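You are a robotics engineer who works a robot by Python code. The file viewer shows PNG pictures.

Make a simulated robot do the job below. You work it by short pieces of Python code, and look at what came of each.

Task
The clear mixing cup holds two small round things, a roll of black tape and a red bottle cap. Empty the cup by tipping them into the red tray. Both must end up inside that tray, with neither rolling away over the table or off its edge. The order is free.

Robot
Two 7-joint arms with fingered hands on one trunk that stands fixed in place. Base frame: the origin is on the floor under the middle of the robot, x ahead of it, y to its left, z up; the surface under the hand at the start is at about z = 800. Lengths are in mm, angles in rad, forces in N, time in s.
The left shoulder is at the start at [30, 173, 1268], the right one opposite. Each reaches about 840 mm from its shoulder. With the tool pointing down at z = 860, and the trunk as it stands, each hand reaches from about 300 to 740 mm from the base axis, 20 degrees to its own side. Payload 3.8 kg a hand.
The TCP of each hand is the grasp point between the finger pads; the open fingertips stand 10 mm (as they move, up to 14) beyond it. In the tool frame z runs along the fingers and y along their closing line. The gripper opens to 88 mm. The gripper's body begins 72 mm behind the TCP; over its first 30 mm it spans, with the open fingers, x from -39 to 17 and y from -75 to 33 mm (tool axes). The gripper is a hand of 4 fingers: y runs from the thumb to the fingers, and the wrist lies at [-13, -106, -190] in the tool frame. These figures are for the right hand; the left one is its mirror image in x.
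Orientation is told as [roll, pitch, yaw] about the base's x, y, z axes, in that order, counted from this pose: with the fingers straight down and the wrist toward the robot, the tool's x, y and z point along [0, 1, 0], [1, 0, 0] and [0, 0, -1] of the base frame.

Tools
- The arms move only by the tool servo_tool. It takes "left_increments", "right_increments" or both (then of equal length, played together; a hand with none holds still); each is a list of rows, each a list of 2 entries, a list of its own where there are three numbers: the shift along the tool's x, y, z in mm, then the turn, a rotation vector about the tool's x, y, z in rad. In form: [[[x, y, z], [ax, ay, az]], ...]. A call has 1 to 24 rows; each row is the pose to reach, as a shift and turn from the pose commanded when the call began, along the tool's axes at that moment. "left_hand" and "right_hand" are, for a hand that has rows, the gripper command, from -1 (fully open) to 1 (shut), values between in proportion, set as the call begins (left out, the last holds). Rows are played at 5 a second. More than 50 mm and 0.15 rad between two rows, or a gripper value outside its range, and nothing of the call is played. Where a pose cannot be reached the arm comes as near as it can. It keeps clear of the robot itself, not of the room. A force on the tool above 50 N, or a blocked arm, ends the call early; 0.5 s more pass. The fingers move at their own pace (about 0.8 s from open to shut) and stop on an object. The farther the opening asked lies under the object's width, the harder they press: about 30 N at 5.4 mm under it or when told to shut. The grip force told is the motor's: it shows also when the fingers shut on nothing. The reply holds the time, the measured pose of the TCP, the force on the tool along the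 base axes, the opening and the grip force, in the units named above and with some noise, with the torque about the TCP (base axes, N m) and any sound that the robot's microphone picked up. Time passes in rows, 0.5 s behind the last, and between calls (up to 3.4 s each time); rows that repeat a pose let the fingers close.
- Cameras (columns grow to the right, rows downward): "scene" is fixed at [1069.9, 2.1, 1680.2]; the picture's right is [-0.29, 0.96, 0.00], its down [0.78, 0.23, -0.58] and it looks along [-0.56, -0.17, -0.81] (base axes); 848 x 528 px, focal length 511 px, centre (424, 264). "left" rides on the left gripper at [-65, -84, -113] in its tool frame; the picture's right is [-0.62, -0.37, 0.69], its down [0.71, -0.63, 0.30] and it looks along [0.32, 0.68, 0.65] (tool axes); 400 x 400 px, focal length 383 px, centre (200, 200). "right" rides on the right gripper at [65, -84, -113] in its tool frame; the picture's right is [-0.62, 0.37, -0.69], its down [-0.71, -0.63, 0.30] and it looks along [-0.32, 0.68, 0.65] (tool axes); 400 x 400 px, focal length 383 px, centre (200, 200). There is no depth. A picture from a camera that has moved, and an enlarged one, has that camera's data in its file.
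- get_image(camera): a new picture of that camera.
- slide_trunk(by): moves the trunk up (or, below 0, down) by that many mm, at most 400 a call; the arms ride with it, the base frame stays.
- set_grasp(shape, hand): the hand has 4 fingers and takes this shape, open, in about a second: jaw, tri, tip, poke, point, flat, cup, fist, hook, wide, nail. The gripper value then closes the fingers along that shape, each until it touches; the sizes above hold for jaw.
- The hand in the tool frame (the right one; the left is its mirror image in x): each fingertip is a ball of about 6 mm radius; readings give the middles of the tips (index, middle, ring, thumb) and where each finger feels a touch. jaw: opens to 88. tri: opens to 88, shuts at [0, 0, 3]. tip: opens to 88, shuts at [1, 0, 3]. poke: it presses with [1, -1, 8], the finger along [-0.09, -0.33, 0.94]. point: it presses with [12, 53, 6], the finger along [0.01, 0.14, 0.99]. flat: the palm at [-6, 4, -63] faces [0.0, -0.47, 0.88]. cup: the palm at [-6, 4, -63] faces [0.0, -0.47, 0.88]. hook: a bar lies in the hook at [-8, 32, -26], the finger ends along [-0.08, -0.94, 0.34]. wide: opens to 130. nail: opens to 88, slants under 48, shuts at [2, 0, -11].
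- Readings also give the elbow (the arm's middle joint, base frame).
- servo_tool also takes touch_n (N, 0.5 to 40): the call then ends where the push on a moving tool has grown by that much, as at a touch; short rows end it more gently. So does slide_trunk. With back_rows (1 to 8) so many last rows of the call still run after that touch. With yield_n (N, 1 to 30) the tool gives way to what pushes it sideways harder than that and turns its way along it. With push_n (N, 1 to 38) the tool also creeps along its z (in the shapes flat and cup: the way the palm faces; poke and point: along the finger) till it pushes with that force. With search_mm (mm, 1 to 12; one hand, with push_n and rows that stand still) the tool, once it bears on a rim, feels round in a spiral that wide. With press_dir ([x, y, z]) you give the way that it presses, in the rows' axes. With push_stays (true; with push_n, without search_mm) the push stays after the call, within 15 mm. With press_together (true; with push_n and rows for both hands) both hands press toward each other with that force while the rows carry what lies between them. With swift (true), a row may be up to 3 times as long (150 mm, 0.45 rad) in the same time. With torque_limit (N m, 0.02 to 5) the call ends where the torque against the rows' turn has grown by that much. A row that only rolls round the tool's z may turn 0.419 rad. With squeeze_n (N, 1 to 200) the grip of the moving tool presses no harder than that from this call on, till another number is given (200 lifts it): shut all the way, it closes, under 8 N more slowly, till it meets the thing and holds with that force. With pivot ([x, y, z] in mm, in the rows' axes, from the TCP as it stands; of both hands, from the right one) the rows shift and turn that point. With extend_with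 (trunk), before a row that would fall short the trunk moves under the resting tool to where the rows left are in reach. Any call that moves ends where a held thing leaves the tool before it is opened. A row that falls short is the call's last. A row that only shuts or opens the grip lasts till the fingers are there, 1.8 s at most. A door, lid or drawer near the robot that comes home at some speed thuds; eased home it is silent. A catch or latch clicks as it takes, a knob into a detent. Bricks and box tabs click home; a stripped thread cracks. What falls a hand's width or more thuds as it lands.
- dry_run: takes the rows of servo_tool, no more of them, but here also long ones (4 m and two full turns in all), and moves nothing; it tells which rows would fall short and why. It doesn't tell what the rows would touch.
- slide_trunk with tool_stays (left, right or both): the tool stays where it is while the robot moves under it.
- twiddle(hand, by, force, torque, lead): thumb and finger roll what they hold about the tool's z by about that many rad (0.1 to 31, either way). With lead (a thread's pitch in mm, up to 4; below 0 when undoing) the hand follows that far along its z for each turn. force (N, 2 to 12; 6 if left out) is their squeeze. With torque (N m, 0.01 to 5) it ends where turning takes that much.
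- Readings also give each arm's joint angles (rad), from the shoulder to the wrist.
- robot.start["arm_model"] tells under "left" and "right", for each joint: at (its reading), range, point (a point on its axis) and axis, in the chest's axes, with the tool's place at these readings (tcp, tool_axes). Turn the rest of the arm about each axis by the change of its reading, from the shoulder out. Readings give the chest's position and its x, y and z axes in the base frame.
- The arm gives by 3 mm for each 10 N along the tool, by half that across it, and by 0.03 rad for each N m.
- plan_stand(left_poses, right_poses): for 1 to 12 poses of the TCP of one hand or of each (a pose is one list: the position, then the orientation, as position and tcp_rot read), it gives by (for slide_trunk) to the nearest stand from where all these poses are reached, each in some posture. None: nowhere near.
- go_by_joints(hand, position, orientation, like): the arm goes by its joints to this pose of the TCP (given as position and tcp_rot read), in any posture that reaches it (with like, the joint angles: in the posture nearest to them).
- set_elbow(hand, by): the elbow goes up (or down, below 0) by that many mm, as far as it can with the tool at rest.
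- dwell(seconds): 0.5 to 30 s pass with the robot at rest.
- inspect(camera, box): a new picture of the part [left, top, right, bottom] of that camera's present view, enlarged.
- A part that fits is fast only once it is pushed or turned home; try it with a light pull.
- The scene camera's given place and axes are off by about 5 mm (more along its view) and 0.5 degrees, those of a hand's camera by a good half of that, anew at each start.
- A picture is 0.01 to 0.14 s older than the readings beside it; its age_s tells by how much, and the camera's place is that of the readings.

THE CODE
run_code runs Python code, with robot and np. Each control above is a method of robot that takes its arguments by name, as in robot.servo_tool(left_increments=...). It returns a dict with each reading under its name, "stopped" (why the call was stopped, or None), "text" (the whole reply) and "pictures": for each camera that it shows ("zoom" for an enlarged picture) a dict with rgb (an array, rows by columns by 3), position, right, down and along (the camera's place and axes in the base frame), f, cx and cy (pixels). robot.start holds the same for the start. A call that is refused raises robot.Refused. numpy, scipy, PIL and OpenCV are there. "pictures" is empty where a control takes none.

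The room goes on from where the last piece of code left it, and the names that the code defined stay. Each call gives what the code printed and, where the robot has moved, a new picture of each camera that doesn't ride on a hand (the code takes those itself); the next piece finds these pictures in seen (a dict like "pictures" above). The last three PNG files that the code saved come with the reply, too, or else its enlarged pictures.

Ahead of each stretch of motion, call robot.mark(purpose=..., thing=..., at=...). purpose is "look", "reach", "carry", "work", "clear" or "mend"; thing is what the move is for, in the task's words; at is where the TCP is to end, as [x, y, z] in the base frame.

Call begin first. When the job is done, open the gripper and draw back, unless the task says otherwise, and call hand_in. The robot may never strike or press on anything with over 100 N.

Request:
begin()

```text
The code runs in /workdir/runs/start0.
time: 0.0
left_position: [502.2, 142.0, 1217.1]
left_tcp_rot: [0.001, 0.0, 0.002]
left_ft_force: [0.5, 0.6, 0.0]
left_moment: [-0.01, -0.01, 0.0]
left_opening: 87.4
left_grasp_force: 0.1
left_shape: jaw
left_fingertips: [[-5.0, 48.5, 2.5], [9.4, 49.8, 3.0], [22.8, 49.2, 0.0], [0.0, -49.3, 0.9]]
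left_joint angles: [-0.321, 0.297, -0.169, 2.012, -1.025, 0.394, 0.937]
left_elbow: [153.7, 240.3, 1561.1]
right_position: [480.6, -360.2, 1165.2]
right_tcp_rot: [0.0, 0.0, -0.002]
right_ft_force: [0.5, -0.8, 0.4]
right_moment: [-0.01, -0.01, -0.02]
right_opening: 87.6
right_grasp_force: 0.1
right_shape: jaw
right_fingertips: [[4.9, 49.0, 2.7], [-9.2, 50.5, 2.7], [-22.9, 50.8, -0.2], [-0.1, -50.1, 1.1]]
right_joint angles: [0.468, 0.271, 0.049, 1.95, -0.072, 0.199, -0.478]
right_elbow: [138.3, -327.4, 1532.2]
trunk travel left (down, up): [-275.0, 315.0]
chest position: [1.1, 1.2, 1267.8]
chest axes: [[1.0, 0.0, -0.0002], [0.0, 1.0, 0.0001], [0.0002, -0.0001, 1.0]]
at 0 s; pictures: scene
```

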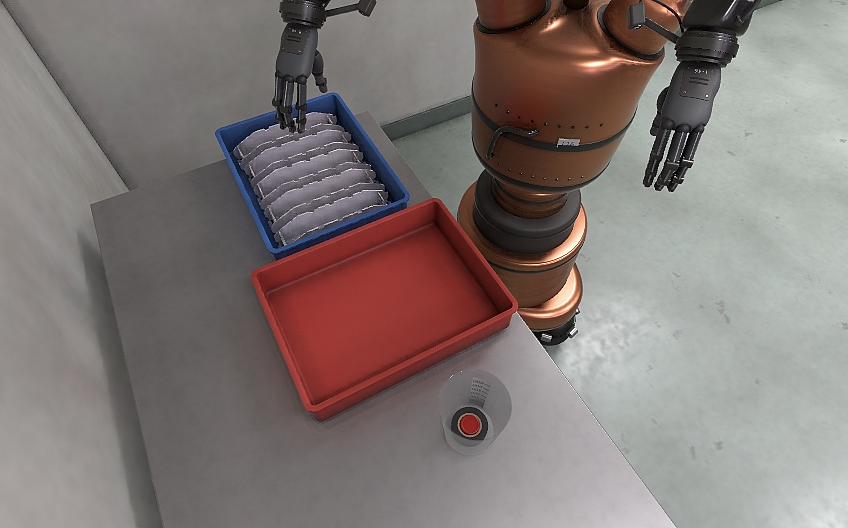

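```python
import json
print({k:v for k,v in robot.start.items() if k not in('pictures','text')})
p=robot.start['pictures']['scene']
print({k:v for k,v in p.items() if k!='rgb'})
from PIL import Image
z=robot.inspect(camera='scene',box=[420,350,530,470]); print({k:v for k,v in z['pictures']['zoom'].items() if k!='rgb'}, z['pictures']['zoom']['rgb'].shape)
Image.fromarray(z['pictures']['zoom']['rgb']).save('cup.png')
z2=robot.inspect(camera='scene',box=[230,180,550,440])
Image.fromarray(z2['pictures']['zoom']['rgb']).save('tray.png')
l=robot.get_image(camera='left');r=robot.get_image(camera='right')
Image.fromarray(np.hstack([l['pictures']['left']['rgb'],r['pictures']['right']['rgb']])).save('hands.png')
print({k:v for k,v in l['pictures']['left'].items() if k!='rgb'})
```

```text
{'stopped': None, 'time': 0.0, 'left_position': [502.2, 142.0, 1217.1], 'left_tcp_rot': [0.001, 0.0, 0.002], 'left_ft_force': [0.5, 0.6, 0.0], 'left_moment': [-0.01, -0.01, 0.0], 'left_opening': 87.4, 'left_grasp_force': 0.1, 'left_shape': 'jaw', 'left_fingertips': [[-5.0, 48.5, 2.5], [9.4, 49.8, 3.0], [22.8, 49.2, 0.0], [0.0, -49.3, 0.9]], 'left_joint angles': [-0.321, 0.297, -0.169, 2.012, -1.025, 0.394, 0.937], 'left_elbow': [153.7, 240.3, 1561.1], 'right_position': [480.6, -360.2, 1165.2], 'right_tcp_rot': [0.0, 0.0, -0.002], 'right_ft_force': [0.5, -0.8, 0.4], 'right_moment': [-0.01, -0.01, -0.02], 'right_opening': 87.6, 'right_grasp_force': 0.1, 'right_shape': 'jaw', 'right_fingertips': [[4.9, 49.0, 2.7], [-9.2, 50.5, 2.7], [-22.9, 50.8, -0.2], [-0.1, -50.1, 1.1]], 'right_joint angles': [0.468, 0.271, 0.049, 1.95, -0.072, 0.199, -0.478], 'right_elbow': [138.3, -327.4, 1532.2], 'trunk travel left (down, up)': [-275.0, 315.0], 'chest position': [1.1, 1.2, 1267.8], 'chest axes': [[1.0, 0.0, -0.0002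], [0.0, 1.0, 0.0001], [0.0002, -0.0001, 1.0]], 'arm_model': {'left': {'at': [-0.32132, 0.29688, -0.16842, 2.01271, -1.02451, 0.39532, 0.93672], 'range': [[-2.25147, 2.25147], [-1.46608, 2.05949], [-2.56563, 2.56563], [0.03491, 2.56563], [-2.86234, 2.86234], [-2.00713, 2.00713], [-3.00197, 3.00197]], 'point': [[29.7, 119.3, -148.3], [29.7, 173.5, 0.3], [56.5, 196.8, 90.2], [152.7, 243.1, 292.2], [246.3, 217.8, 261.5], [395.6, 155.1, 140.2], [437.7, 155.1, 84.3]], 'axis': [[-0.0002, 0.343, 0.9394], [0.3159, 0.8913, -0.3253], [-0.2773, -0.2412, -0.93], [0.1593, 0.943, -0.292], [-0.7378, 0.3103, 0.5995], [0.6432, 0.5925, 0.485], [-0.6021, 0.0, 0.7984]], 'slides': [False, False, False, False, False, False, False], 'tcp': [501.5, 142.5, -49.6], 'tool_axes': [[0.0001, 1.0, 0.0], [1.0, -0.0001, 0.0003], [0.0003, 0.0, -1.0]]}, 'right': {'at': [0.46722, 0.27122, 0.04869, 1.94901, -0.07226, 0.19967, -0.47787], 'range': [[-2.25147, 2.25147], [-1.46608, 2.05949], [-2.56563, 2.56563], [0.03491, 2.56563], [-2.86234, 2.86234], [-2.00713, 2.00713], [-3.00197, 3.00197]], 'point': [[29.7, -119.2, -148.3], [29.7, -173.4, 0.3], [52.8, -216.3, 83.8], [138.0, -326.2, 265.1], [227.0, -353.1, 224.1], [374.9, -371.6, 87.2], [417.0, -371.6, 31.3]], 'axis': [[0.0002, 0.3428, -0.9394], [0.4504, 0.8387, 0.3062], [0.239, -0.4437, 0.8637], [0.4079, 0.8531, 0.3253], [0.7307, -0.0914, -0.6766], [0.3673, 0.888, 0.2768], [0.602, -0.0001, -0.7985]], 'slides': [False, False, False, False, False, False, False], 'tcp': [480.8, -359.0, -102.6], 'tool_axes': [[0.0, 1.0, -0.0001], [1.0, 0.0, 0.0002], [0.0002, -0.0001, -1.0]]}}}
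{'position': array([1069.9,    2.1, 1680.2]), 'right': array([-0.2871,  0.9579,  0.    ]), 'down': array([ 0.7805,  0.234 , -0.5797]), 'along': array([-0.5553, -0.1664, -0.8148]), 'f': 511.0, 'cx': 424.0, 'cy': 264.0, 'age_s': 0.118}
{'position': array([1069.9,    2.1, 1680.2]), 'right': array([-0.2871,  0.9579,  0.    ]), 'down': array([ 0.7805,  0.234 , -0.5797]), 'along': array([-0.5553, -0.1664, -0.8148]), 'f': 2248.4, 'cx': 199.6, 'cy': -378.4, 'age_s': 0.118} (528, 848, 3)
{'position': array([ 418.2,   76.6, 1330. ]), 'right': array([-0.369 , -0.6189, -0.6934]), 'down': array([-0.6298,  0.7151, -0.3031]), 'along': array([ 0.6834,  0.3249, -0.6538]), 'f': 383.0, 'cx': 200.0, 'cy': 200.0, 'age_s': 0.025}
at 0 s; pictures: cup.png, tray.png, hands.png
```

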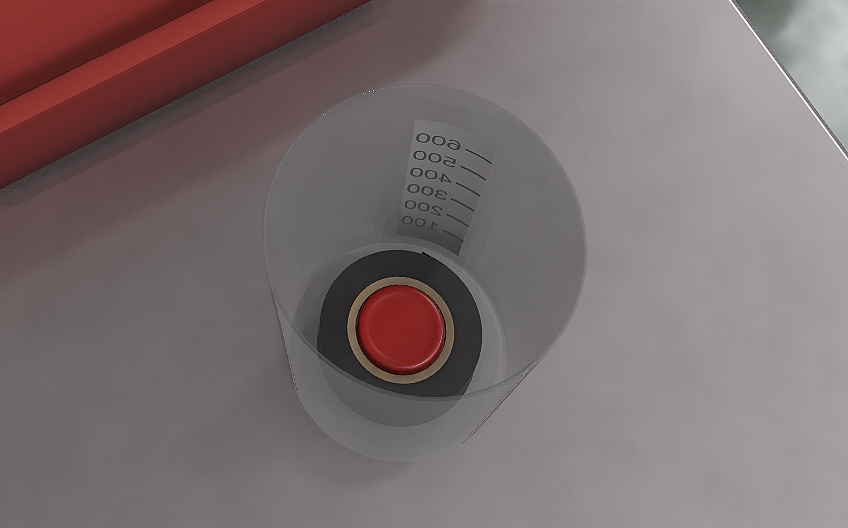

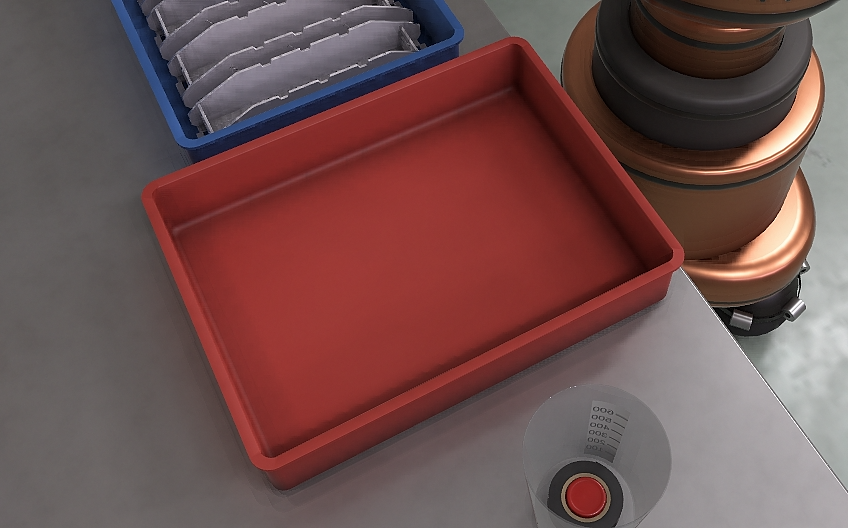

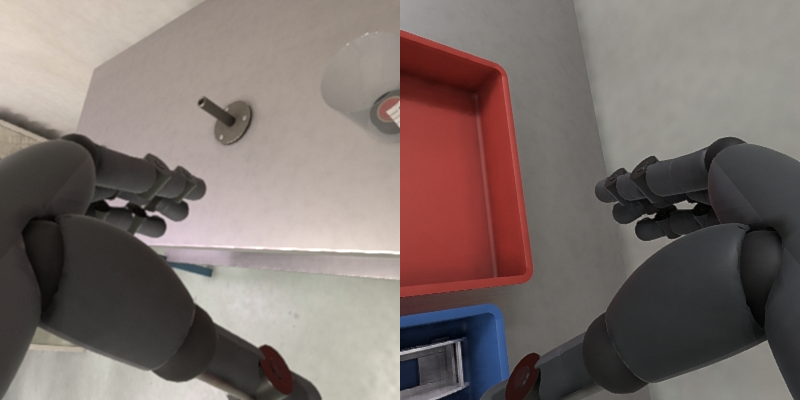

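```python
def ray(p,u,v):
    d=p['along']+p['right']*(u-p['cx'])/p['f']+p['down']*(v-p['cy'])/p['f']; return d/np.linalg.norm(d)
def onz(p,u,v,z):
    d=ray(p,u,v); return p['position']+d*(z-p['position'][2])/d[2]
def proj(p,X):
    X=np.asarray(X,float)-p['position']; w=X@p['along']; return np.stack([p['cx']+p['f']*(X@p['right'])/w,p['cy']+p['f']*(X@p['down'])/w],-1)
def tri(obs):
    A=np.zeros((3,3));b=np.zeros(3)
    for p,u,v in obs:
        d=ray(p,u,v);M=np.eye(3)-np.outer(d,d);A+=M;b+=M@p['position']
    X=np.linalg.solve(A,b); return X,[np.round(proj(p,X)-[u,v],1) for p,u,v in obs]
S=robot.start['pictures']['scene'];ZC=z['pictures']['zoom'];ZT=z2['pictures']['zoom'];L0=l['pictures']['left'];R0=r['pictures']['right']
zl=robot.inspect(camera='left',box=[290,20,400,150])['pictures']['zoom']
Image.fromarray(zl['rgb']).save('a.png'); print(zl['rgb'].shape,zl['f'],zl['cx'],zl['cy'])
Image.fromarray(L0['rgb']).resize((1000,1000),Image.LANCZOS).save('b.png')
Image.fromarray(R0['rgb']).resize((1000,1000),Image.LANCZOS).save('c.png')
for h in (800,860,880):
    print(h,[np.round(onz(ZT,u,v,h)) for u,v in [(140,190),(520,35),(688,258),(260,475)]])
print(onz(ZC,400,345,800), onz(L0,233,123,800))
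print(R0['position'],R0['along'])
```

```text
(400, 400, 3) 1178.4 -215.4 553.8
800 [array([ 598., -518.,  800.]), array([ 278., -203.,  800.]), array([516.,  36., 800.]), array([ 836., -277.,  800.])]
860 [array([ 630., -483.,  860.]), array([ 332., -189.,  860.]), array([554.,  34., 860.]), array([ 852., -258.,  860.])]
880 [array([ 641., -471.,  880.]), array([ 350., -184.,  880.]), array([566.,  33., 880.]), array([ 857., -252.,  880.])]
[780.01586138  -2.94149619 800.        ] [1050.21596006  180.39585187  800.        ]
[ 397.6 -295.  1277.2] [ 0.6833 -0.3248 -0.654 ]
at 0 s; pictures: a.png, b.png, c.png
```

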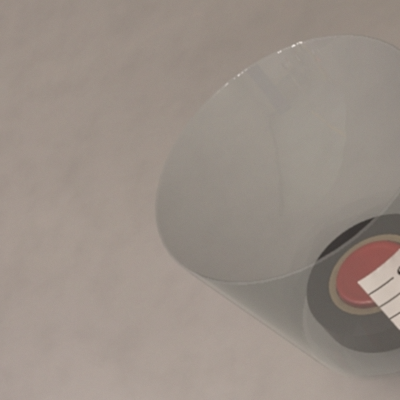

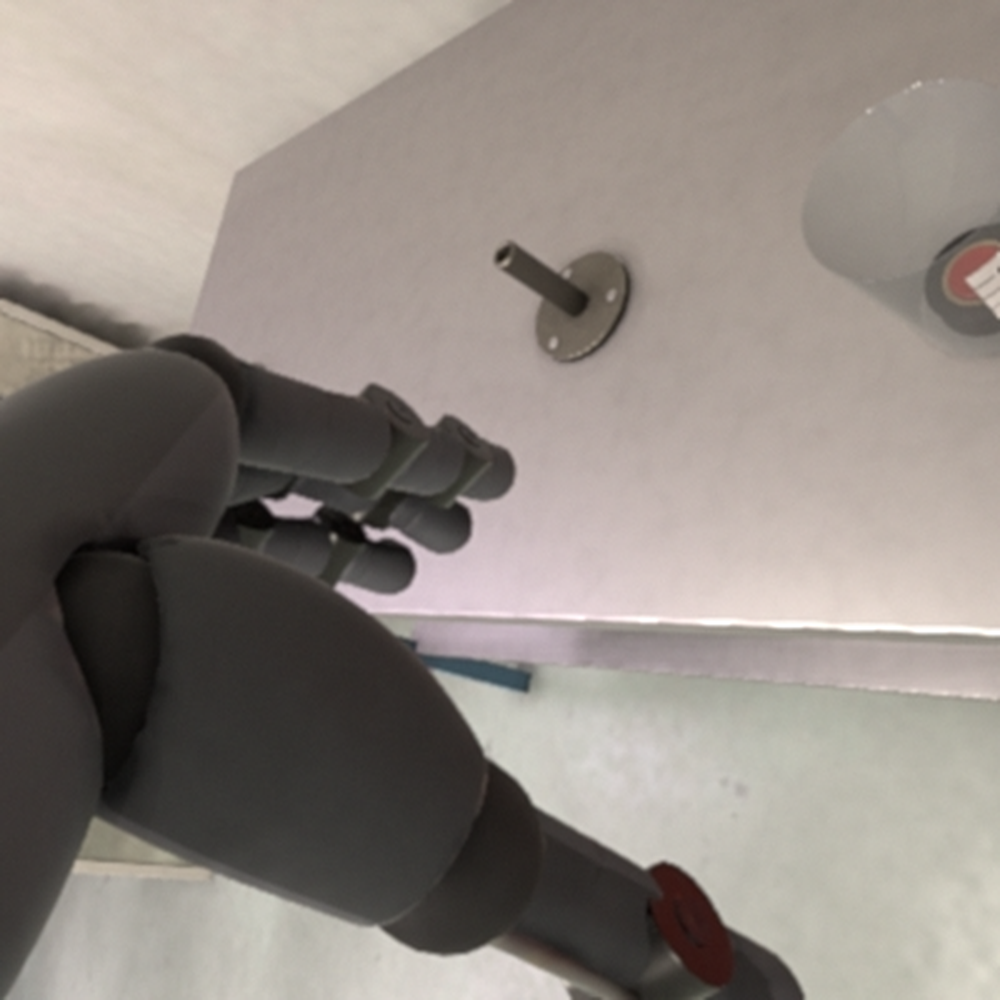

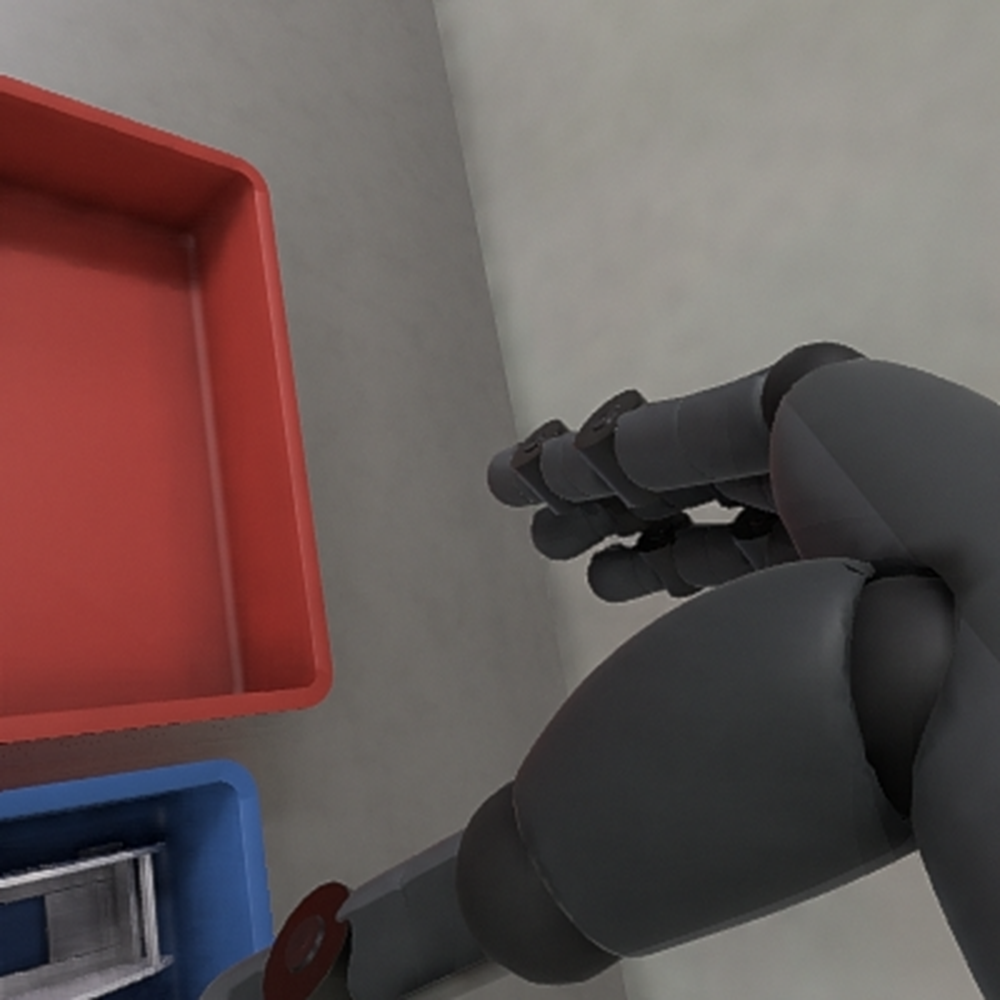

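```python
from scipy.optimize import least_squares
print('cap',tri([(ZC,401,327),(zl,380,274)]))
print('trayA',tri([(ZT,143,191),(R0,326/2.5,703/2.5)]))
print('trayB',tri([(ZT,258,468),(R0,259/2.5,168/2.5)]))
rimS=[(263,230),(272,175),(300,131),(323,113),(370,91),(420,84),(480,95),(540,135),(575,190),(587,250),(575,310),(535,363),(480,393),(430,398),(370,386),(310,347),(275,295)]
rimL=[(156,205),(165,165),(190,122),(232,81),(297,44),(345,35),(390,43),(168,250),(195,274),(240,284),(290,277),(340,256)]
def res(x):
    o=[]
    for p,pts in((ZC,rimS),(zl,rimL)):
        for u,v in pts:
            P=onz(p,u,v,x[2]);o.append(np.hypot(P[0]-x[0],P[1]-x[1])-x[3])
    return o
f=least_squares(res,[780,0,920,50]);print(f.x,np.round(f.fun,1))
rim=f.x
botS=[(296,395),(320,435),(360,456),(400,462),(440,455),(465,440),(500,400),(507,360),(495,305),(460,260),(400,238),(340,255),(305,300)]
for h in(780,790,800,810):
    f=least_squares(lambda x:[np.hypot(*(onz(ZC,u,v,h)[:2]-x[:2]))-x[2] for u,v in botS],[780,0,40]);print(h,f.x,np.round(f.fun,1))
from PIL import ImageEnhance,ImageOps
a=ZC['rgb'][60:500,220:640].astype(float); a=np.clip((a-70)*3.2,0,255).astype(np.uint8)
Image.fromarray(a).resize((1050,1100),Image.LANCZOS).save('a.png')
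a=zl['rgb'].astype(float); a=np.clip((a-90)*3,0,255).astype(np.uint8)
Image.fromarray(a).resize((1000,1000),Image.LANCZOS).save('b.png')
```

```text
cap (array([776.93459994,  -7.43667915, 813.2907261 ]), [array([-7.8, -3.8]), array([-6. ,  5.4])])
trayA (array([ 633.3401857 , -474.00147799,  865.89251075]), [array([1.6, 0.6]), array([1.1, 0.5])])
trayB (array([ 850.0442938 , -254.22019277,  874.21123238]), [array([4.6, 0.3]), array([2.3, 1.3])])
[778.76938733  -5.65143537 917.86481647  56.04128689] [-2.  -1.5 -1.3 -1.8 -1.6 -0.6  0.9  2.   2.3  2.7  2.9  2.5  2.1  1.
  0.3 -0.3 -1.1 -2.7 -2.  -1.2 -0.5  2.   3.   3.9 -3.5 -3.4 -2.7 -0.9
  1.7]
780 [775.19784321  -3.73330196  44.23383222] [ 0.6  2.1  0.6 -0.4 -0.5 -1.   0.1 -0.5 -0.2  1.2  1.3 -0.3 -2.9]
790 [778.47158388  -3.66850179  43.74245441] [ 0.5  2.1  0.5 -0.4 -0.5 -1.   0.1 -0.5 -0.2  1.2  1.3 -0.3 -2.9]
800 [781.74532463  -3.60370181  43.25107661] [ 0.5  2.1  0.5 -0.4 -0.5 -1.   0.1 -0.5 -0.2  1.2  1.3 -0.3 -2.8]
810 [785.01906549  -3.53890172  42.75969878] [ 0.5  2.1  0.5 -0.4 -0.5 -1.   0.1 -0.5 -0.2  1.2  1.3 -0.3 -2.8]
at 0 s; pictures: a.png, b.png
```

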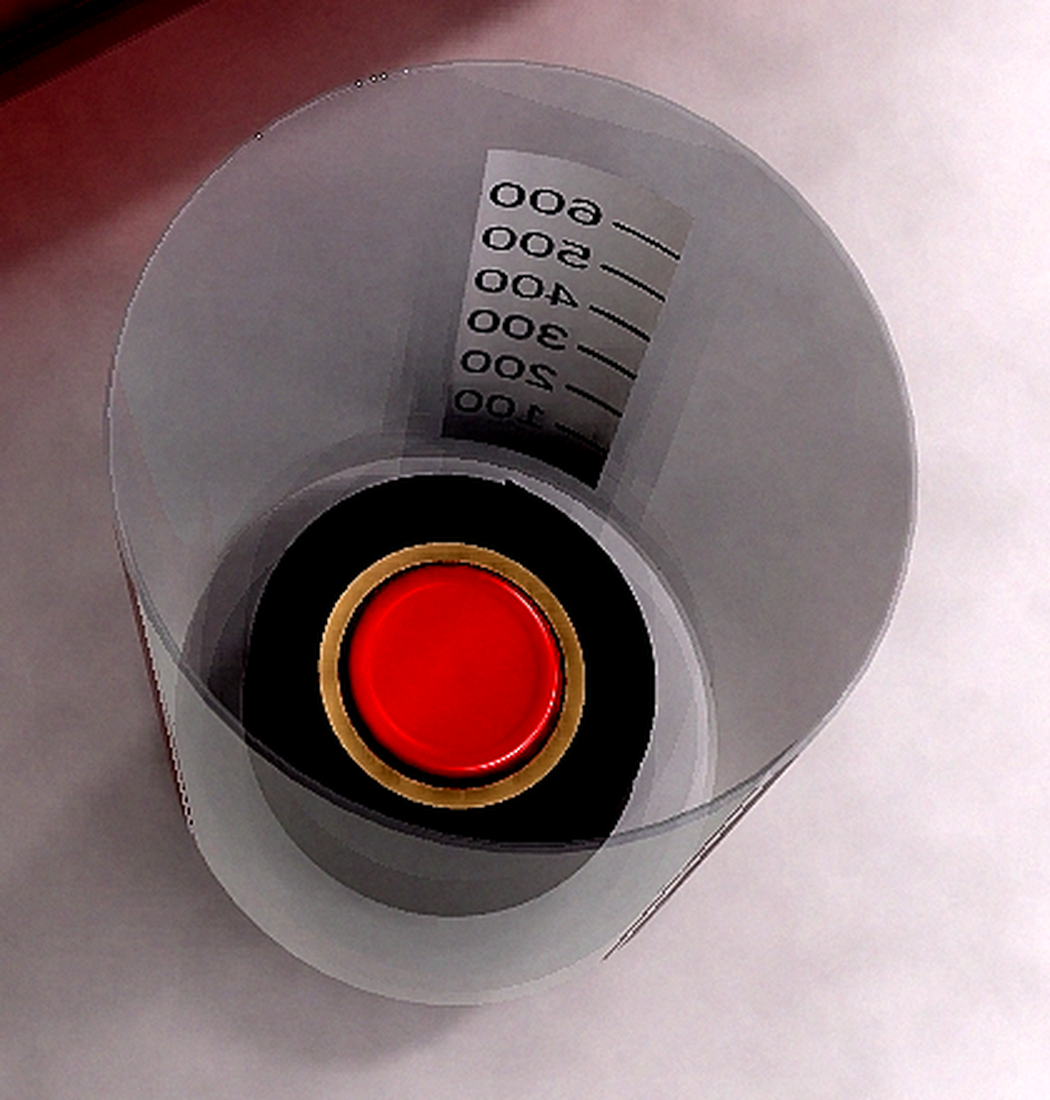

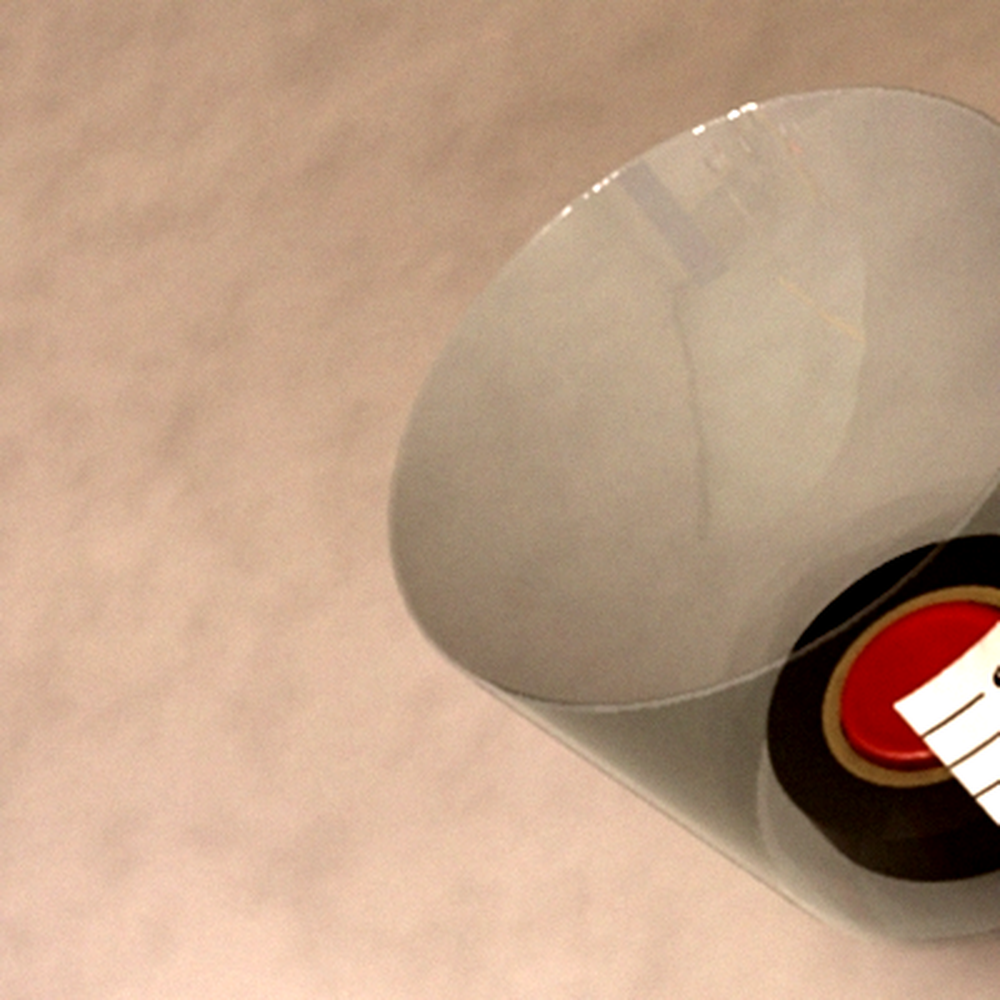

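```python
from scipy.spatial.transform import Rotation as Rot, Slerp
RB=np.array([[0,1,0],[1,0,0],[0,0,-1.]]).T
def R_of(rpy): return Rot.from_euler('xyz',rpy).as_matrix()@RB
def rpy_of(R): return Rot.from_matrix(R@RB.T).as_euler('xyz')
AM=robot.start['arm_model']['left']
def fk(q,chest):
    R=np.eye(3);t=np.zeros(3);pts=[]
    for i in range(7):
        p=np.array(AM['point'][i]);a=np.array(AM['axis'][i]);a=a/np.linalg.norm(a)
        pts.append(R@p+t+chest)
        Ri=Rot.from_rotvec(a*(q[i]-AM['at'][i])).as_matrix()
        t=t+R@(p-Ri@p);R=R@Ri
    return R@np.array(AM['tcp'])+t+chest,R@np.array(AM['tool_axes']).T,np.array(pts)
lo,hi=np.array(AM['range']).T
def ik(P,R,q0,chest):
    def f(q):
        p,r,_=fk(q,chest);return np.r_[p-P,300*Rot.from_matrix(r@R.T).as_rotvec(),1.0*(q-q0)]
    s=least_squares(f,np.clip(q0,lo+.03,hi-.03),bounds=(lo+.02,hi-.02));return s.x,np.linalg.norm(s.fun[:6])
D=np.radians
for dz in(-200,-250,-275):
  for yaw in (20,28,35):
    ch=np.array([1.1,1.2,1267.8+dz]);R=R_of([D(-83),0,D(yaw)])
    q,e=ik(np.array([779,-5,872.]),R,np.array(AM['at']),ch);pts=fk(q,ch)[2]
    print(dz,yaw,np.round(q,2),round(e,1),'elbow',np.round(pts[3]),'wrist',np.round(pts[5]))
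print(robot.plan_stand(left_poses=[[779,-5,872,D(-83),0,D(28)]])['text'])
print('table edge',[np.round(onz(S,u,v,800)) for u,v in[(368,112),(545,350),(675,527)]],[np.round(onz(L0,u/2.5,v/2.5,800)) for u,v in[(400,612),(990,632)]])
print('blue',[np.round(onz(S,u,v,870)) for u,v in[(215,128),(335,92),(410,197),(275,255)]])
print('tray',[np.round(onz(ZT,u,v,870)) for u,v in [(140,190),(520,35),(688,258),(260,475)]])
# table height from edge line seen by both cameras
for h in(780,790,800,810):
    a=onz(S,545,350,h);b=onz(S,675,527,h);d=(b-a)/np.linalg.norm(b-a);n=np.array([-d[1],d[0],0])
    print(h,[round((onz(L0,u/2.5,v/2.5,h)-a)@n,1) for u,v in[(400,612),(700,620),(990,632)]])
```

```text
-200 20 [ 0.07  1.6   0.08  0.6  -1.19 -0.58  2.04] 0.1 elbow [ 352.  179. 1020.] wrist [614. 137. 883.]
-200 28 [ 0.11  1.53  0.26  0.8  -0.82 -0.54  1.52] 0.0 elbow [ 353.  193. 1039.] wrist [596. 113. 883.]
-200 35 [ 0.06  1.5   0.21  0.9  -0.45 -0.61  1.26] 0.0 elbow [ 355.  183. 1053.] wrist [583.  90. 883.]
-250 20 [ 0.08  1.44  0.17  0.78 -1.17 -0.53  1.95] 0.0 elbow [ 354.  197. 1019.] wrist [615. 137. 883.]
-250 28 [ 0.1   1.39  0.27  0.94 -0.73 -0.51  1.46] 0.0 elbow [ 353.  204. 1033.] wrist [596. 113. 883.]
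-250 35 [ 0.02  1.36  0.16  1.03 -0.37 -0.61  1.26] 0.0 elbow [ 353.  186. 1049.] wrist [583.  90. 883.]
-275 20 [ 0.08  1.37  0.2   0.84 -1.17 -0.51  1.94] 0.0 elbow [ 353.  203. 1014.] wrist [615. 137. 883.]
-275 28 [ 0.09  1.33  0.27  0.99 -0.7  -0.5   1.45] 0.0 elbow [ 352.  207. 1028.] wrist [596. 113. 883.]
-275 35 [-0.01  1.3   0.14  1.07 -0.33 -0.59  1.26] 0.0 elbow [ 351.  186. 1045.] wrist [583.  90. 883.]
by: None
table edge [array([  34., -465.,  800.]), array([595.,  98., 800.]), array([837., 338., 800.])] [array([975., 483., 800.]), array([624., 130., 800.])]
blue [array([ 278., -759.,  870.]), array([  66., -537.,  870.]), array([ 357., -243.,  870.]), array([ 581., -451.,  870.])]
tray [array([ 635., -477.,  870.]), array([ 341., -187.,  870.]), array([560.,  33., 870.]), array([ 854., -255.,  870.])]
780 [np.float64(-7.1), np.float64(-10.8), np.float64(-10.5)]
790 [np.float64(-0.6), np.float64(-4.2), np.float64(-3.9)]
800 [np.float64(5.9), np.float64(2.4), np.float64(2.7)]
810 [np.float64(12.5), np.float64(9.0), np.float64(9.2)]
at 0 s; pictures: scene
```

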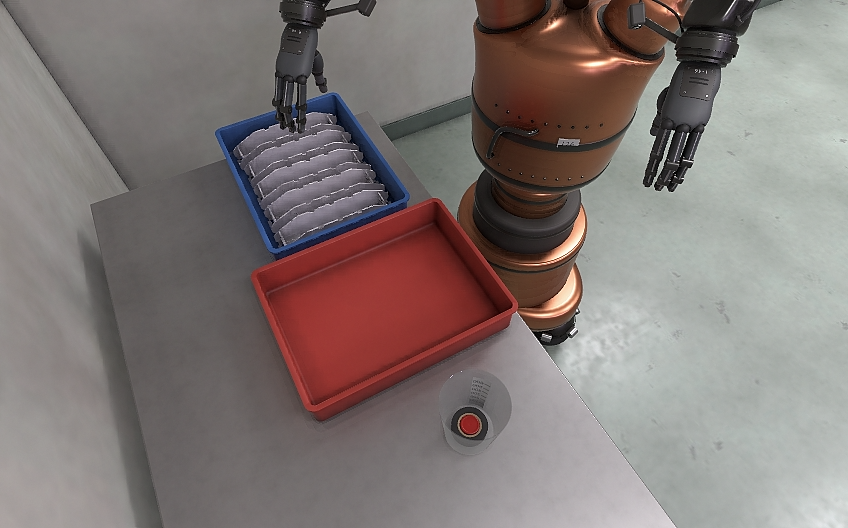

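```python
ch=np.array([1.1,1.2,1267.8-200])
G=np.array([779,-5,872.]);Rg=R_of([D(-83),0,D(28)])
qg,_=ik(G,Rg,np.array([0.11,1.53,0.26,0.8,-0.82,-0.54,1.52]),ch)
def pour_pose(th,gam,lip,lam,G=G,Rg=Rg,cupc=np.array([779,-5,920.]),rr=56):
    d=np.array([np.cos(lam),np.sin(lam),0]);ax=np.cross([0,0,1],d)
    Q=(Rot.from_rotvec([0,0,gam])*Rot.from_rotvec(ax*th)).as_matrix()
    return np.array(lip)+Q@(G-(cupc+rr*d)),Q@Rg,Q
for lam in(-75,-87,-100):
  for gam in(-10,-30):
    q=qg;print('lam',lam,'gam',gam)
    for th,lip in[(0,[779,-61,1020]),(45,[680,-150,950]),(85,[620,-200,860]),(110,[615,-205,845]),(135,[615,-205,845])]:
        P,R,Q=pour_pose(D(th),D(gam)*min(1,th/85),lip,D(lam));q,e=ik(P,R,q,ch);pts=fk(q,ch)[2]
        print('  ',th,np.round(q,2),round(e,1),'tcp',np.round(P),'elb',np.round(pts[3]),'wr',np.round(pts[5]),'cam',np.round(P+R@[-65,-84,-113]))
```

```text
lam -75 gam -10
   0 [ 0.06  1.22  0.22  1.13 -0.6  -0.54  1.4 ] 0.0 tcp [765.  -7. 972.] elb [ 346.  212. 1137.] wr [582. 111. 983.] cam [ 641.   46. 1050.]
   45 [-0.71  1.06 -0.6   1.48 -0.26 -0.22  1.25] 0.0 tcp [668. -78. 956.] elb [ 268.   52. 1252.] wr [ 506.    3. 1077.] cam [ 563.  -92. 1069.]
   85 [-1.03  1.36 -0.8   1.21 -0.41  0.4   1.23] 0.0 tcp [ 615. -148.  912.] elb [ 217.  -57. 1199.] wr [ 470. -157. 1073.] cam [ 517. -227. 1001.]
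   110 [-0.92  1.65 -0.78  0.51 -0.43  1.05  0.93] 0.0 tcp [ 613. -179.  914.] elb [ 245.  -67. 1102.] wr [ 473. -257. 1062.] cam [ 517. -290.  965.]
   135 [-0.88  1.81 -0.69  0.23 -0.73  1.33  0.69] 52.1 tcp [ 615. -211.  919.] elb [ 243.  -70. 1048.] wr [ 439. -296. 1029.] cam [ 521. -333.  922.]
lam -75 gam -30
   0 [ 0.06  1.22  0.22  1.13 -0.6  -0.54  1.4 ] 0.0 tcp [765.  -7. 972.] elb [ 346.  212. 1137.] wr [582. 111. 983.] cam [ 641.   46. 1050.]
   45 [-0.39  1.01 -0.21  1.37 -0.62 -0.15  1.19] 0.0 tcp [681. -76. 956.] elb [ 302.  125. 1239.] wr [ 537.   32. 1077.] cam [ 576.  -72. 1069.]
   85 [-0.83  1.22 -0.55  1.26 -0.8   0.15  1.14] 0.0 tcp [ 634. -149.  912.] elb [ 256.   -2. 1221.] wr [ 494. -108. 1073.] cam [ 514. -190. 1001.]
   110 [-0.96  1.4  -0.59  1.02 -0.85  0.56  1.01] 0.0 tcp [ 622. -180.  914.] elb [ 232.  -54. 1178.] wr [ 464. -205. 1062.] cam [ 494. -251.  965.]
   135 [-0.92  1.74 -0.6   0.41 -0.87  1.04  0.64] 0.0 tcp [ 614. -210.  919.] elb [ 237.  -75. 1072.] wr [ 441. -290. 1025.] cam [ 482. -293.  922.]
lam -87 gam -10
   0 [ 0.07  1.26  0.24  1.05 -0.66 -0.49  1.44] 0.0 tcp [776.  -5. 972.] elb [ 348.  209. 1125.] wr [593. 113. 983.] cam [ 653.   48. 1050.]
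   45 [-0.65  1.09 -0.55  1.48 -0.15 -0.4   1.02] 0.0 tcp [683. -77. 956.] elb [ 281.   61. 1240.] wr [ 510.   13. 1053.] cam [ 562.  -85. 1053.]
   85 [-1.18  1.51 -1.07  1.41 -0.07 -0.05  1.04] 0.0 tcp [ 626. -148.  912.] elb [ 183.  -93. 1169.] wr [ 452. -126. 1039.] cam [ 498. -205.  977.]
   110 [-1.23  1.69 -1.18  1.13 -0.18  0.36  0.96] 0.0 tcp [ 618. -179.  914.] elb [ 167. -115. 1119.] wr [ 437. -211. 1030.] cam [ 487. -258.  943.]
   135 [-1.11  1.86 -1.24  0.63 -0.3   0.83  0.74] 0.0 tcp [ 614. -211.  919.] elb [ 198. -103. 1061.] wr [ 428. -286. 1001.] cam [ 483. -292.  905.]
lam -87 gam -30
   0 [ 0.07  1.26  0.24  1.05 -0.66 -0.49  1.44] 0.0 tcp [776.  -5. 972.] elb [ 348.  209. 1125.] wr [593. 113. 983.] cam [ 653.   48. 1050.]
   45 [-0.36  1.05 -0.22  1.34 -0.57 -0.33  1.05] 0.0 tcp [696. -78. 956.] elb [ 312.  127. 1223.] wr [ 543.   41. 1053.] cam [ 576.  -65. 1053.]
   85 [-0.91  1.29 -0.77  1.4  -0.35 -0.32  0.75] 0.0 tcp [ 644. -153.  912.] elb [ 245.  -25. 1209.] wr [ 487.  -73. 1039.] cam [ 504. -163.  977.]
   110 [-1.22  1.59 -1.12  1.35 -0.21 -0.14  0.75] 0.0 tcp [ 627. -182.  914.] elb [ 173. -106. 1147.] wr [ 445. -150. 1030.] cam [ 477. -211.  943.]
   135 [-1.34  1.85 -1.33  1.21 -0.26  0.12  0.75] 0.0 tcp [ 612. -210.  919.] elb [ 133. -133. 1076.] wr [ 411. -217. 1001.] cam [ 461. -242.  905.]
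lam -100 gam -10
   0 [ 0.07  1.31  0.27  0.94 -0.73 -0.44  1.5 ] 0.0 tcp [789.  -6. 972.] elb [ 351.  203. 1111.] wr [606. 112. 983.] cam [ 666.   47. 1050.]
   45 [-0.48  1.11 -0.37  1.44 -0.14 -0.59  0.8 ] 0.0 tcp [699. -79. 956.] elb [ 305.   92. 1220.] wr [ 520.   24. 1023.] cam [ 565.  -77. 1033.]
   85 [-1.02  1.39 -0.81  1.53  0.32 -0.57  0.34] 0.0 tcp [ 638. -150.  912.] elb [ 222.  -57. 1190.] wr [449. -85. 997.] cam [ 490. -177.  949.]
   110 [-1.29  1.71 -1.16  1.44  0.61 -0.31  0.15] 0.0 tcp [ 624. -181.  914.] elb [ 150. -123. 1113.] wr [ 422. -149.  990.] cam [ 473. -215.  916.]
   135 [-1.31  1.75 -1.09  1.28  1.4  -0.38 -1.05] 0.0 tcp [ 613. -210.  919.] elb [ 142. -128. 1100.] wr [ 402. -205.  971.] cam [ 464. -238.  885.]
lam -100 gam -30
   0 [ 0.07  1.31  0.27  0.94 -0.73 -0.44  1.5 ] 0.0 tcp [789.  -6. 972.] elb [ 351.  203. 1111.] wr [606. 112. 983.] cam [ 666.   47. 1050.]
   45 [-0.26  1.12 -0.12  1.28 -0.61 -0.49  0.93] 0.0 tcp [712. -84. 956.] elb [ 327.  142. 1195.] wr [ 555.   51. 1023.] cam [ 580.  -57. 1033.]
   85 [-0.65  1.23 -0.46  1.42 -0.34 -0.66  0.33] 0.0 tcp [ 654. -160.  912.] elb [ 291.   36. 1202.] wr [498. -33. 997.] cam [ 506. -134.  949.]
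   110 [-0.95  1.36 -0.71  1.5   0.02 -0.72 -0.03] 0.0 tcp [ 632. -185.  914.] elb [ 237.  -43. 1192.] wr [453. -86. 990.] cam [ 478. -166.  916.]
   135 [-1.19  1.56 -0.91  1.51  0.34 -0.72 -0.36] 0.0 tcp [ 611. -209.  919.] elb [ 177. -103. 1151.] wr [ 415. -132.  971.] cam [ 462. -184.  885.]
at 0 s; pictures: none, as the robot has not moved
```

```python
robot.mark(purpose='reach',thing='clear mixing cup',at=[779,-5,872])
o=robot.set_grasp(shape='wide',hand='left');print(o['text'])
o=robot.slide_trunk(by=-200,tool_stays='right');print(o['text'])
L1=robot.get_image(camera='left')['pictures']['left']
Image.fromarray(L1['rgb']).resize((800,800),Image.LANCZOS).save('a.png')
c=proj(S,np.array(o['left_position'])+[-20,0,70]);print(c)
zh=robot.inspect(camera='scene',box=[int(c[0]-80),int(c[1]-80),int(c[0]+80),int(c[1]+80)])['pictures']['zoom']
Image.fromarray(zh['rgb']).save('b.png')
```

```text
time: 0.9
left_position: [502.1, 142.0, 1217.1]
left_tcp_rot: [0.001, 0.0, 0.002]
left_ft_force: [-0.5, 0.3, -0.1]
left_moment: [0.02, 0.03, 0.0]
left_opening: 128.6
left_grasp_force: 0.0
left_shape: wide
left_fingertips: [[-5.0, 68.9, -10.4], [8.3, 68.1, -9.1], [23.1, 69.9, -13.5], [-0.9, -71.2, -12.5]]
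left_joint angles: [-0.321, 0.297, -0.169, 2.012, -1.025, 0.396, 0.937]
left_elbow: [153.7, 240.3, 1561.1]
right_position: [480.6, -360.2, 1165.2]
right_tcp_rot: [0.0, 0.0, -0.002]
right_ft_force: [-0.7, 0.0, -0.2]
right_moment: [0.01, 0.03, 0.01]
right_opening: 87.6
right_grasp_force: 0.2
right_shape: jaw
right_fingertips: [[4.9, 49.0, 2.7], [-9.2, 50.5, 2.7], [-22.9, 50.8, -0.2], [-0.1, -50.1, 1.1]]
right_joint angles: [0.468, 0.271, 0.049, 1.95, -0.072, 0.199, -0.478]
right_elbow: [138.3, -327.4, 1532.2]
trunk travel left (down, up): [-275.0, 315.0]
chest position: [1.1, 1.2, 1267.8]
chest axes: [[1.0, 0.0, -0.0002], [0.0, 1.0, 0.0001], [0.0002, -0.0001, 1.0]]
time: 4.4
left_position: [501.1, 141.8, 1018.8]
left_tcp_rot: [0.001, 0.0, 0.002]
left_ft_force: [-0.1, -0.2, 0.7]
left_moment: [0.01, -0.01, 0.03]
left_opening: 130.0
left_grasp_force: 0.1
left_shape: wide
left_fingertips: [[-5.2, 70.0, -11.8], [8.9, 71.1, -10.6], [22.8, 70.7, -14.1], [-1.1, -70.6, -14.0]]
left_joint angles: [-0.318, 0.297, -0.164, 2.012, -1.028, 0.394, 0.939]
left_elbow: [155.4, 244.6, 1360.8]
right_position: [480.2, -360.4, 1165.5]
right_tcp_rot: [0.0, 0.0, -0.002]
right_ft_force: [-0.3, 0.5, 0.2]
right_moment: [0.0, 0.04, 0.0]
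right_opening: 87.6
right_grasp_force: 0.0
right_shape: jaw
right_fingertips: [[4.9, 49.0, 2.7], [-9.2, 50.5, 2.7], [-22.9, 50.8, -0.2], [-0.1, -50.1, 1.1]]
right_joint angles: [0.312, 0.066, 0.066, 1.566, -0.171, 0.803, -0.293]
right_elbow: [85.3, -295.7, 1363.4]
trunk travel left (down, up): [-75.0, 515.0]
chest position: [0.6, 0.3, 1069.1]
chest axes: [[1.0, 0.0, -0.0002], [0.0, 1.0, 0.0001], [0.0002, -0.0001, 1.0]]
[621.00299782 209.33849349]
at 4 s; pictures: scene, a.png, b.png
```

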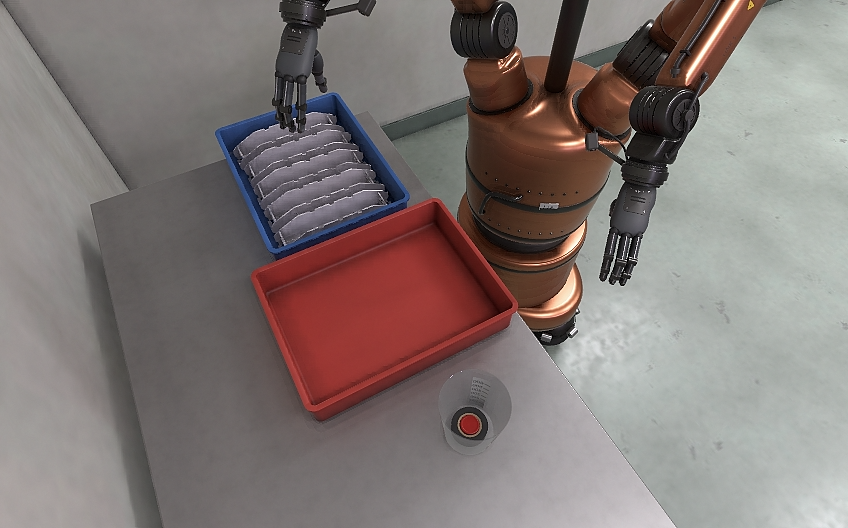

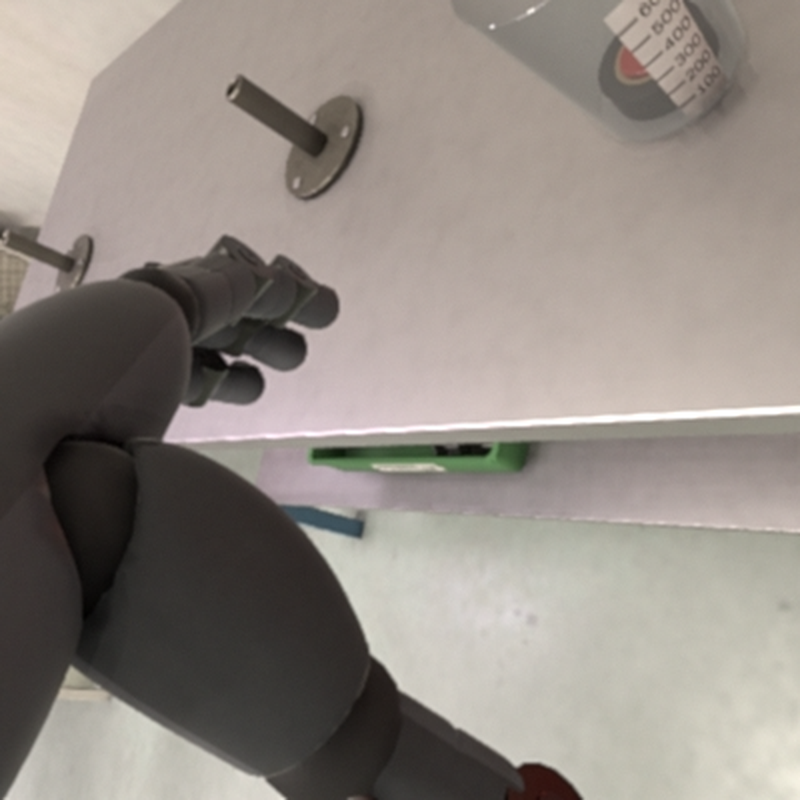

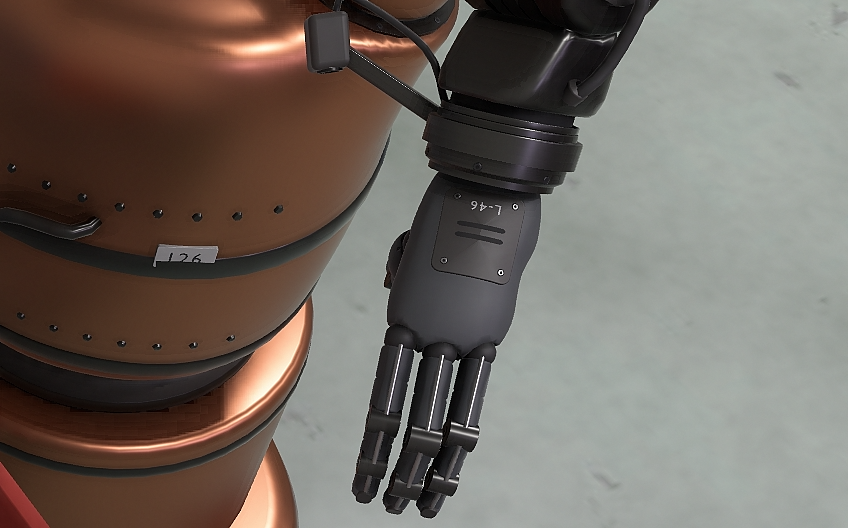

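```python
zl1=robot.inspect(camera='left',box=[215,0,385,170])['pictures']['zoom']
import cv2
def circ(c,r,z,n=90):
    t=np.linspace(0,2*np.pi,n);return np.c_[c[0]+r*np.cos(t),c[1]+r*np.sin(t),np.full(n,z)]
def over(p,curves,s=2.5,gain=1.6):
    a=cv2.resize(p['rgb'],None,fx=s,fy=s,interpolation=cv2.INTER_CUBIC).astype(float);m=np.median(a)
    a=np.clip((a-m)*gain+140,0,255).astype(np.uint8).copy()
    for C in curves:
        for u,v in proj(p,C)*s:
            if abs(u)<1e4 and abs(v)<1e4: cv2.circle(a,(int(u),int(v)),1,(0,255,0),-1)
    return Image.fromarray(a)
over(zl1,[circ((779,-5),56,920),circ((779,-5),43,797)]).save('a.png')
over(zl,[circ((779,-5),56,920),circ((779,-5),43,797)]).save('b.png')
print('post hole',tri([(L0,611/2.5,296/2.5),(L1,344/2,132/2)]),tri([(L0,553/2.5,343/2.5),(L1,296/2,183/2)]))
print('corner',tri([(L0,236/2.5,174/2.5),(L1,93/2,79/2)]))
print('post top',tri([(L0,505/2.5,257/2.5),(L1,235/2,89/2)]))
print('post2',onz(L1,78/2,265/2,800))
```

```text
post hole (array([1025.05924503,  155.4307175 ,  805.54869452]), [array([0.1, 0. ]), array([-0. ,  0.1])]) (array([1046.21951237,  218.974192  ,  803.36735314]), [array([-0. ,  0.2]), array([ 0.1, -0.1])])
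corner (array([1942.99205642,  459.39046135,  781.83403457]), [array([ 0.2, -0.3]), array([-0.2,  0.4])])
post top (array([1053.0481588 ,  182.04990465,  891.99250161]), [array([ 0.1, -0.1]), array([-0.1,  0.2])])
post2 [1429.91809146  566.34088598  800.        ]
at 4 s; pictures: a.png, b.png
```

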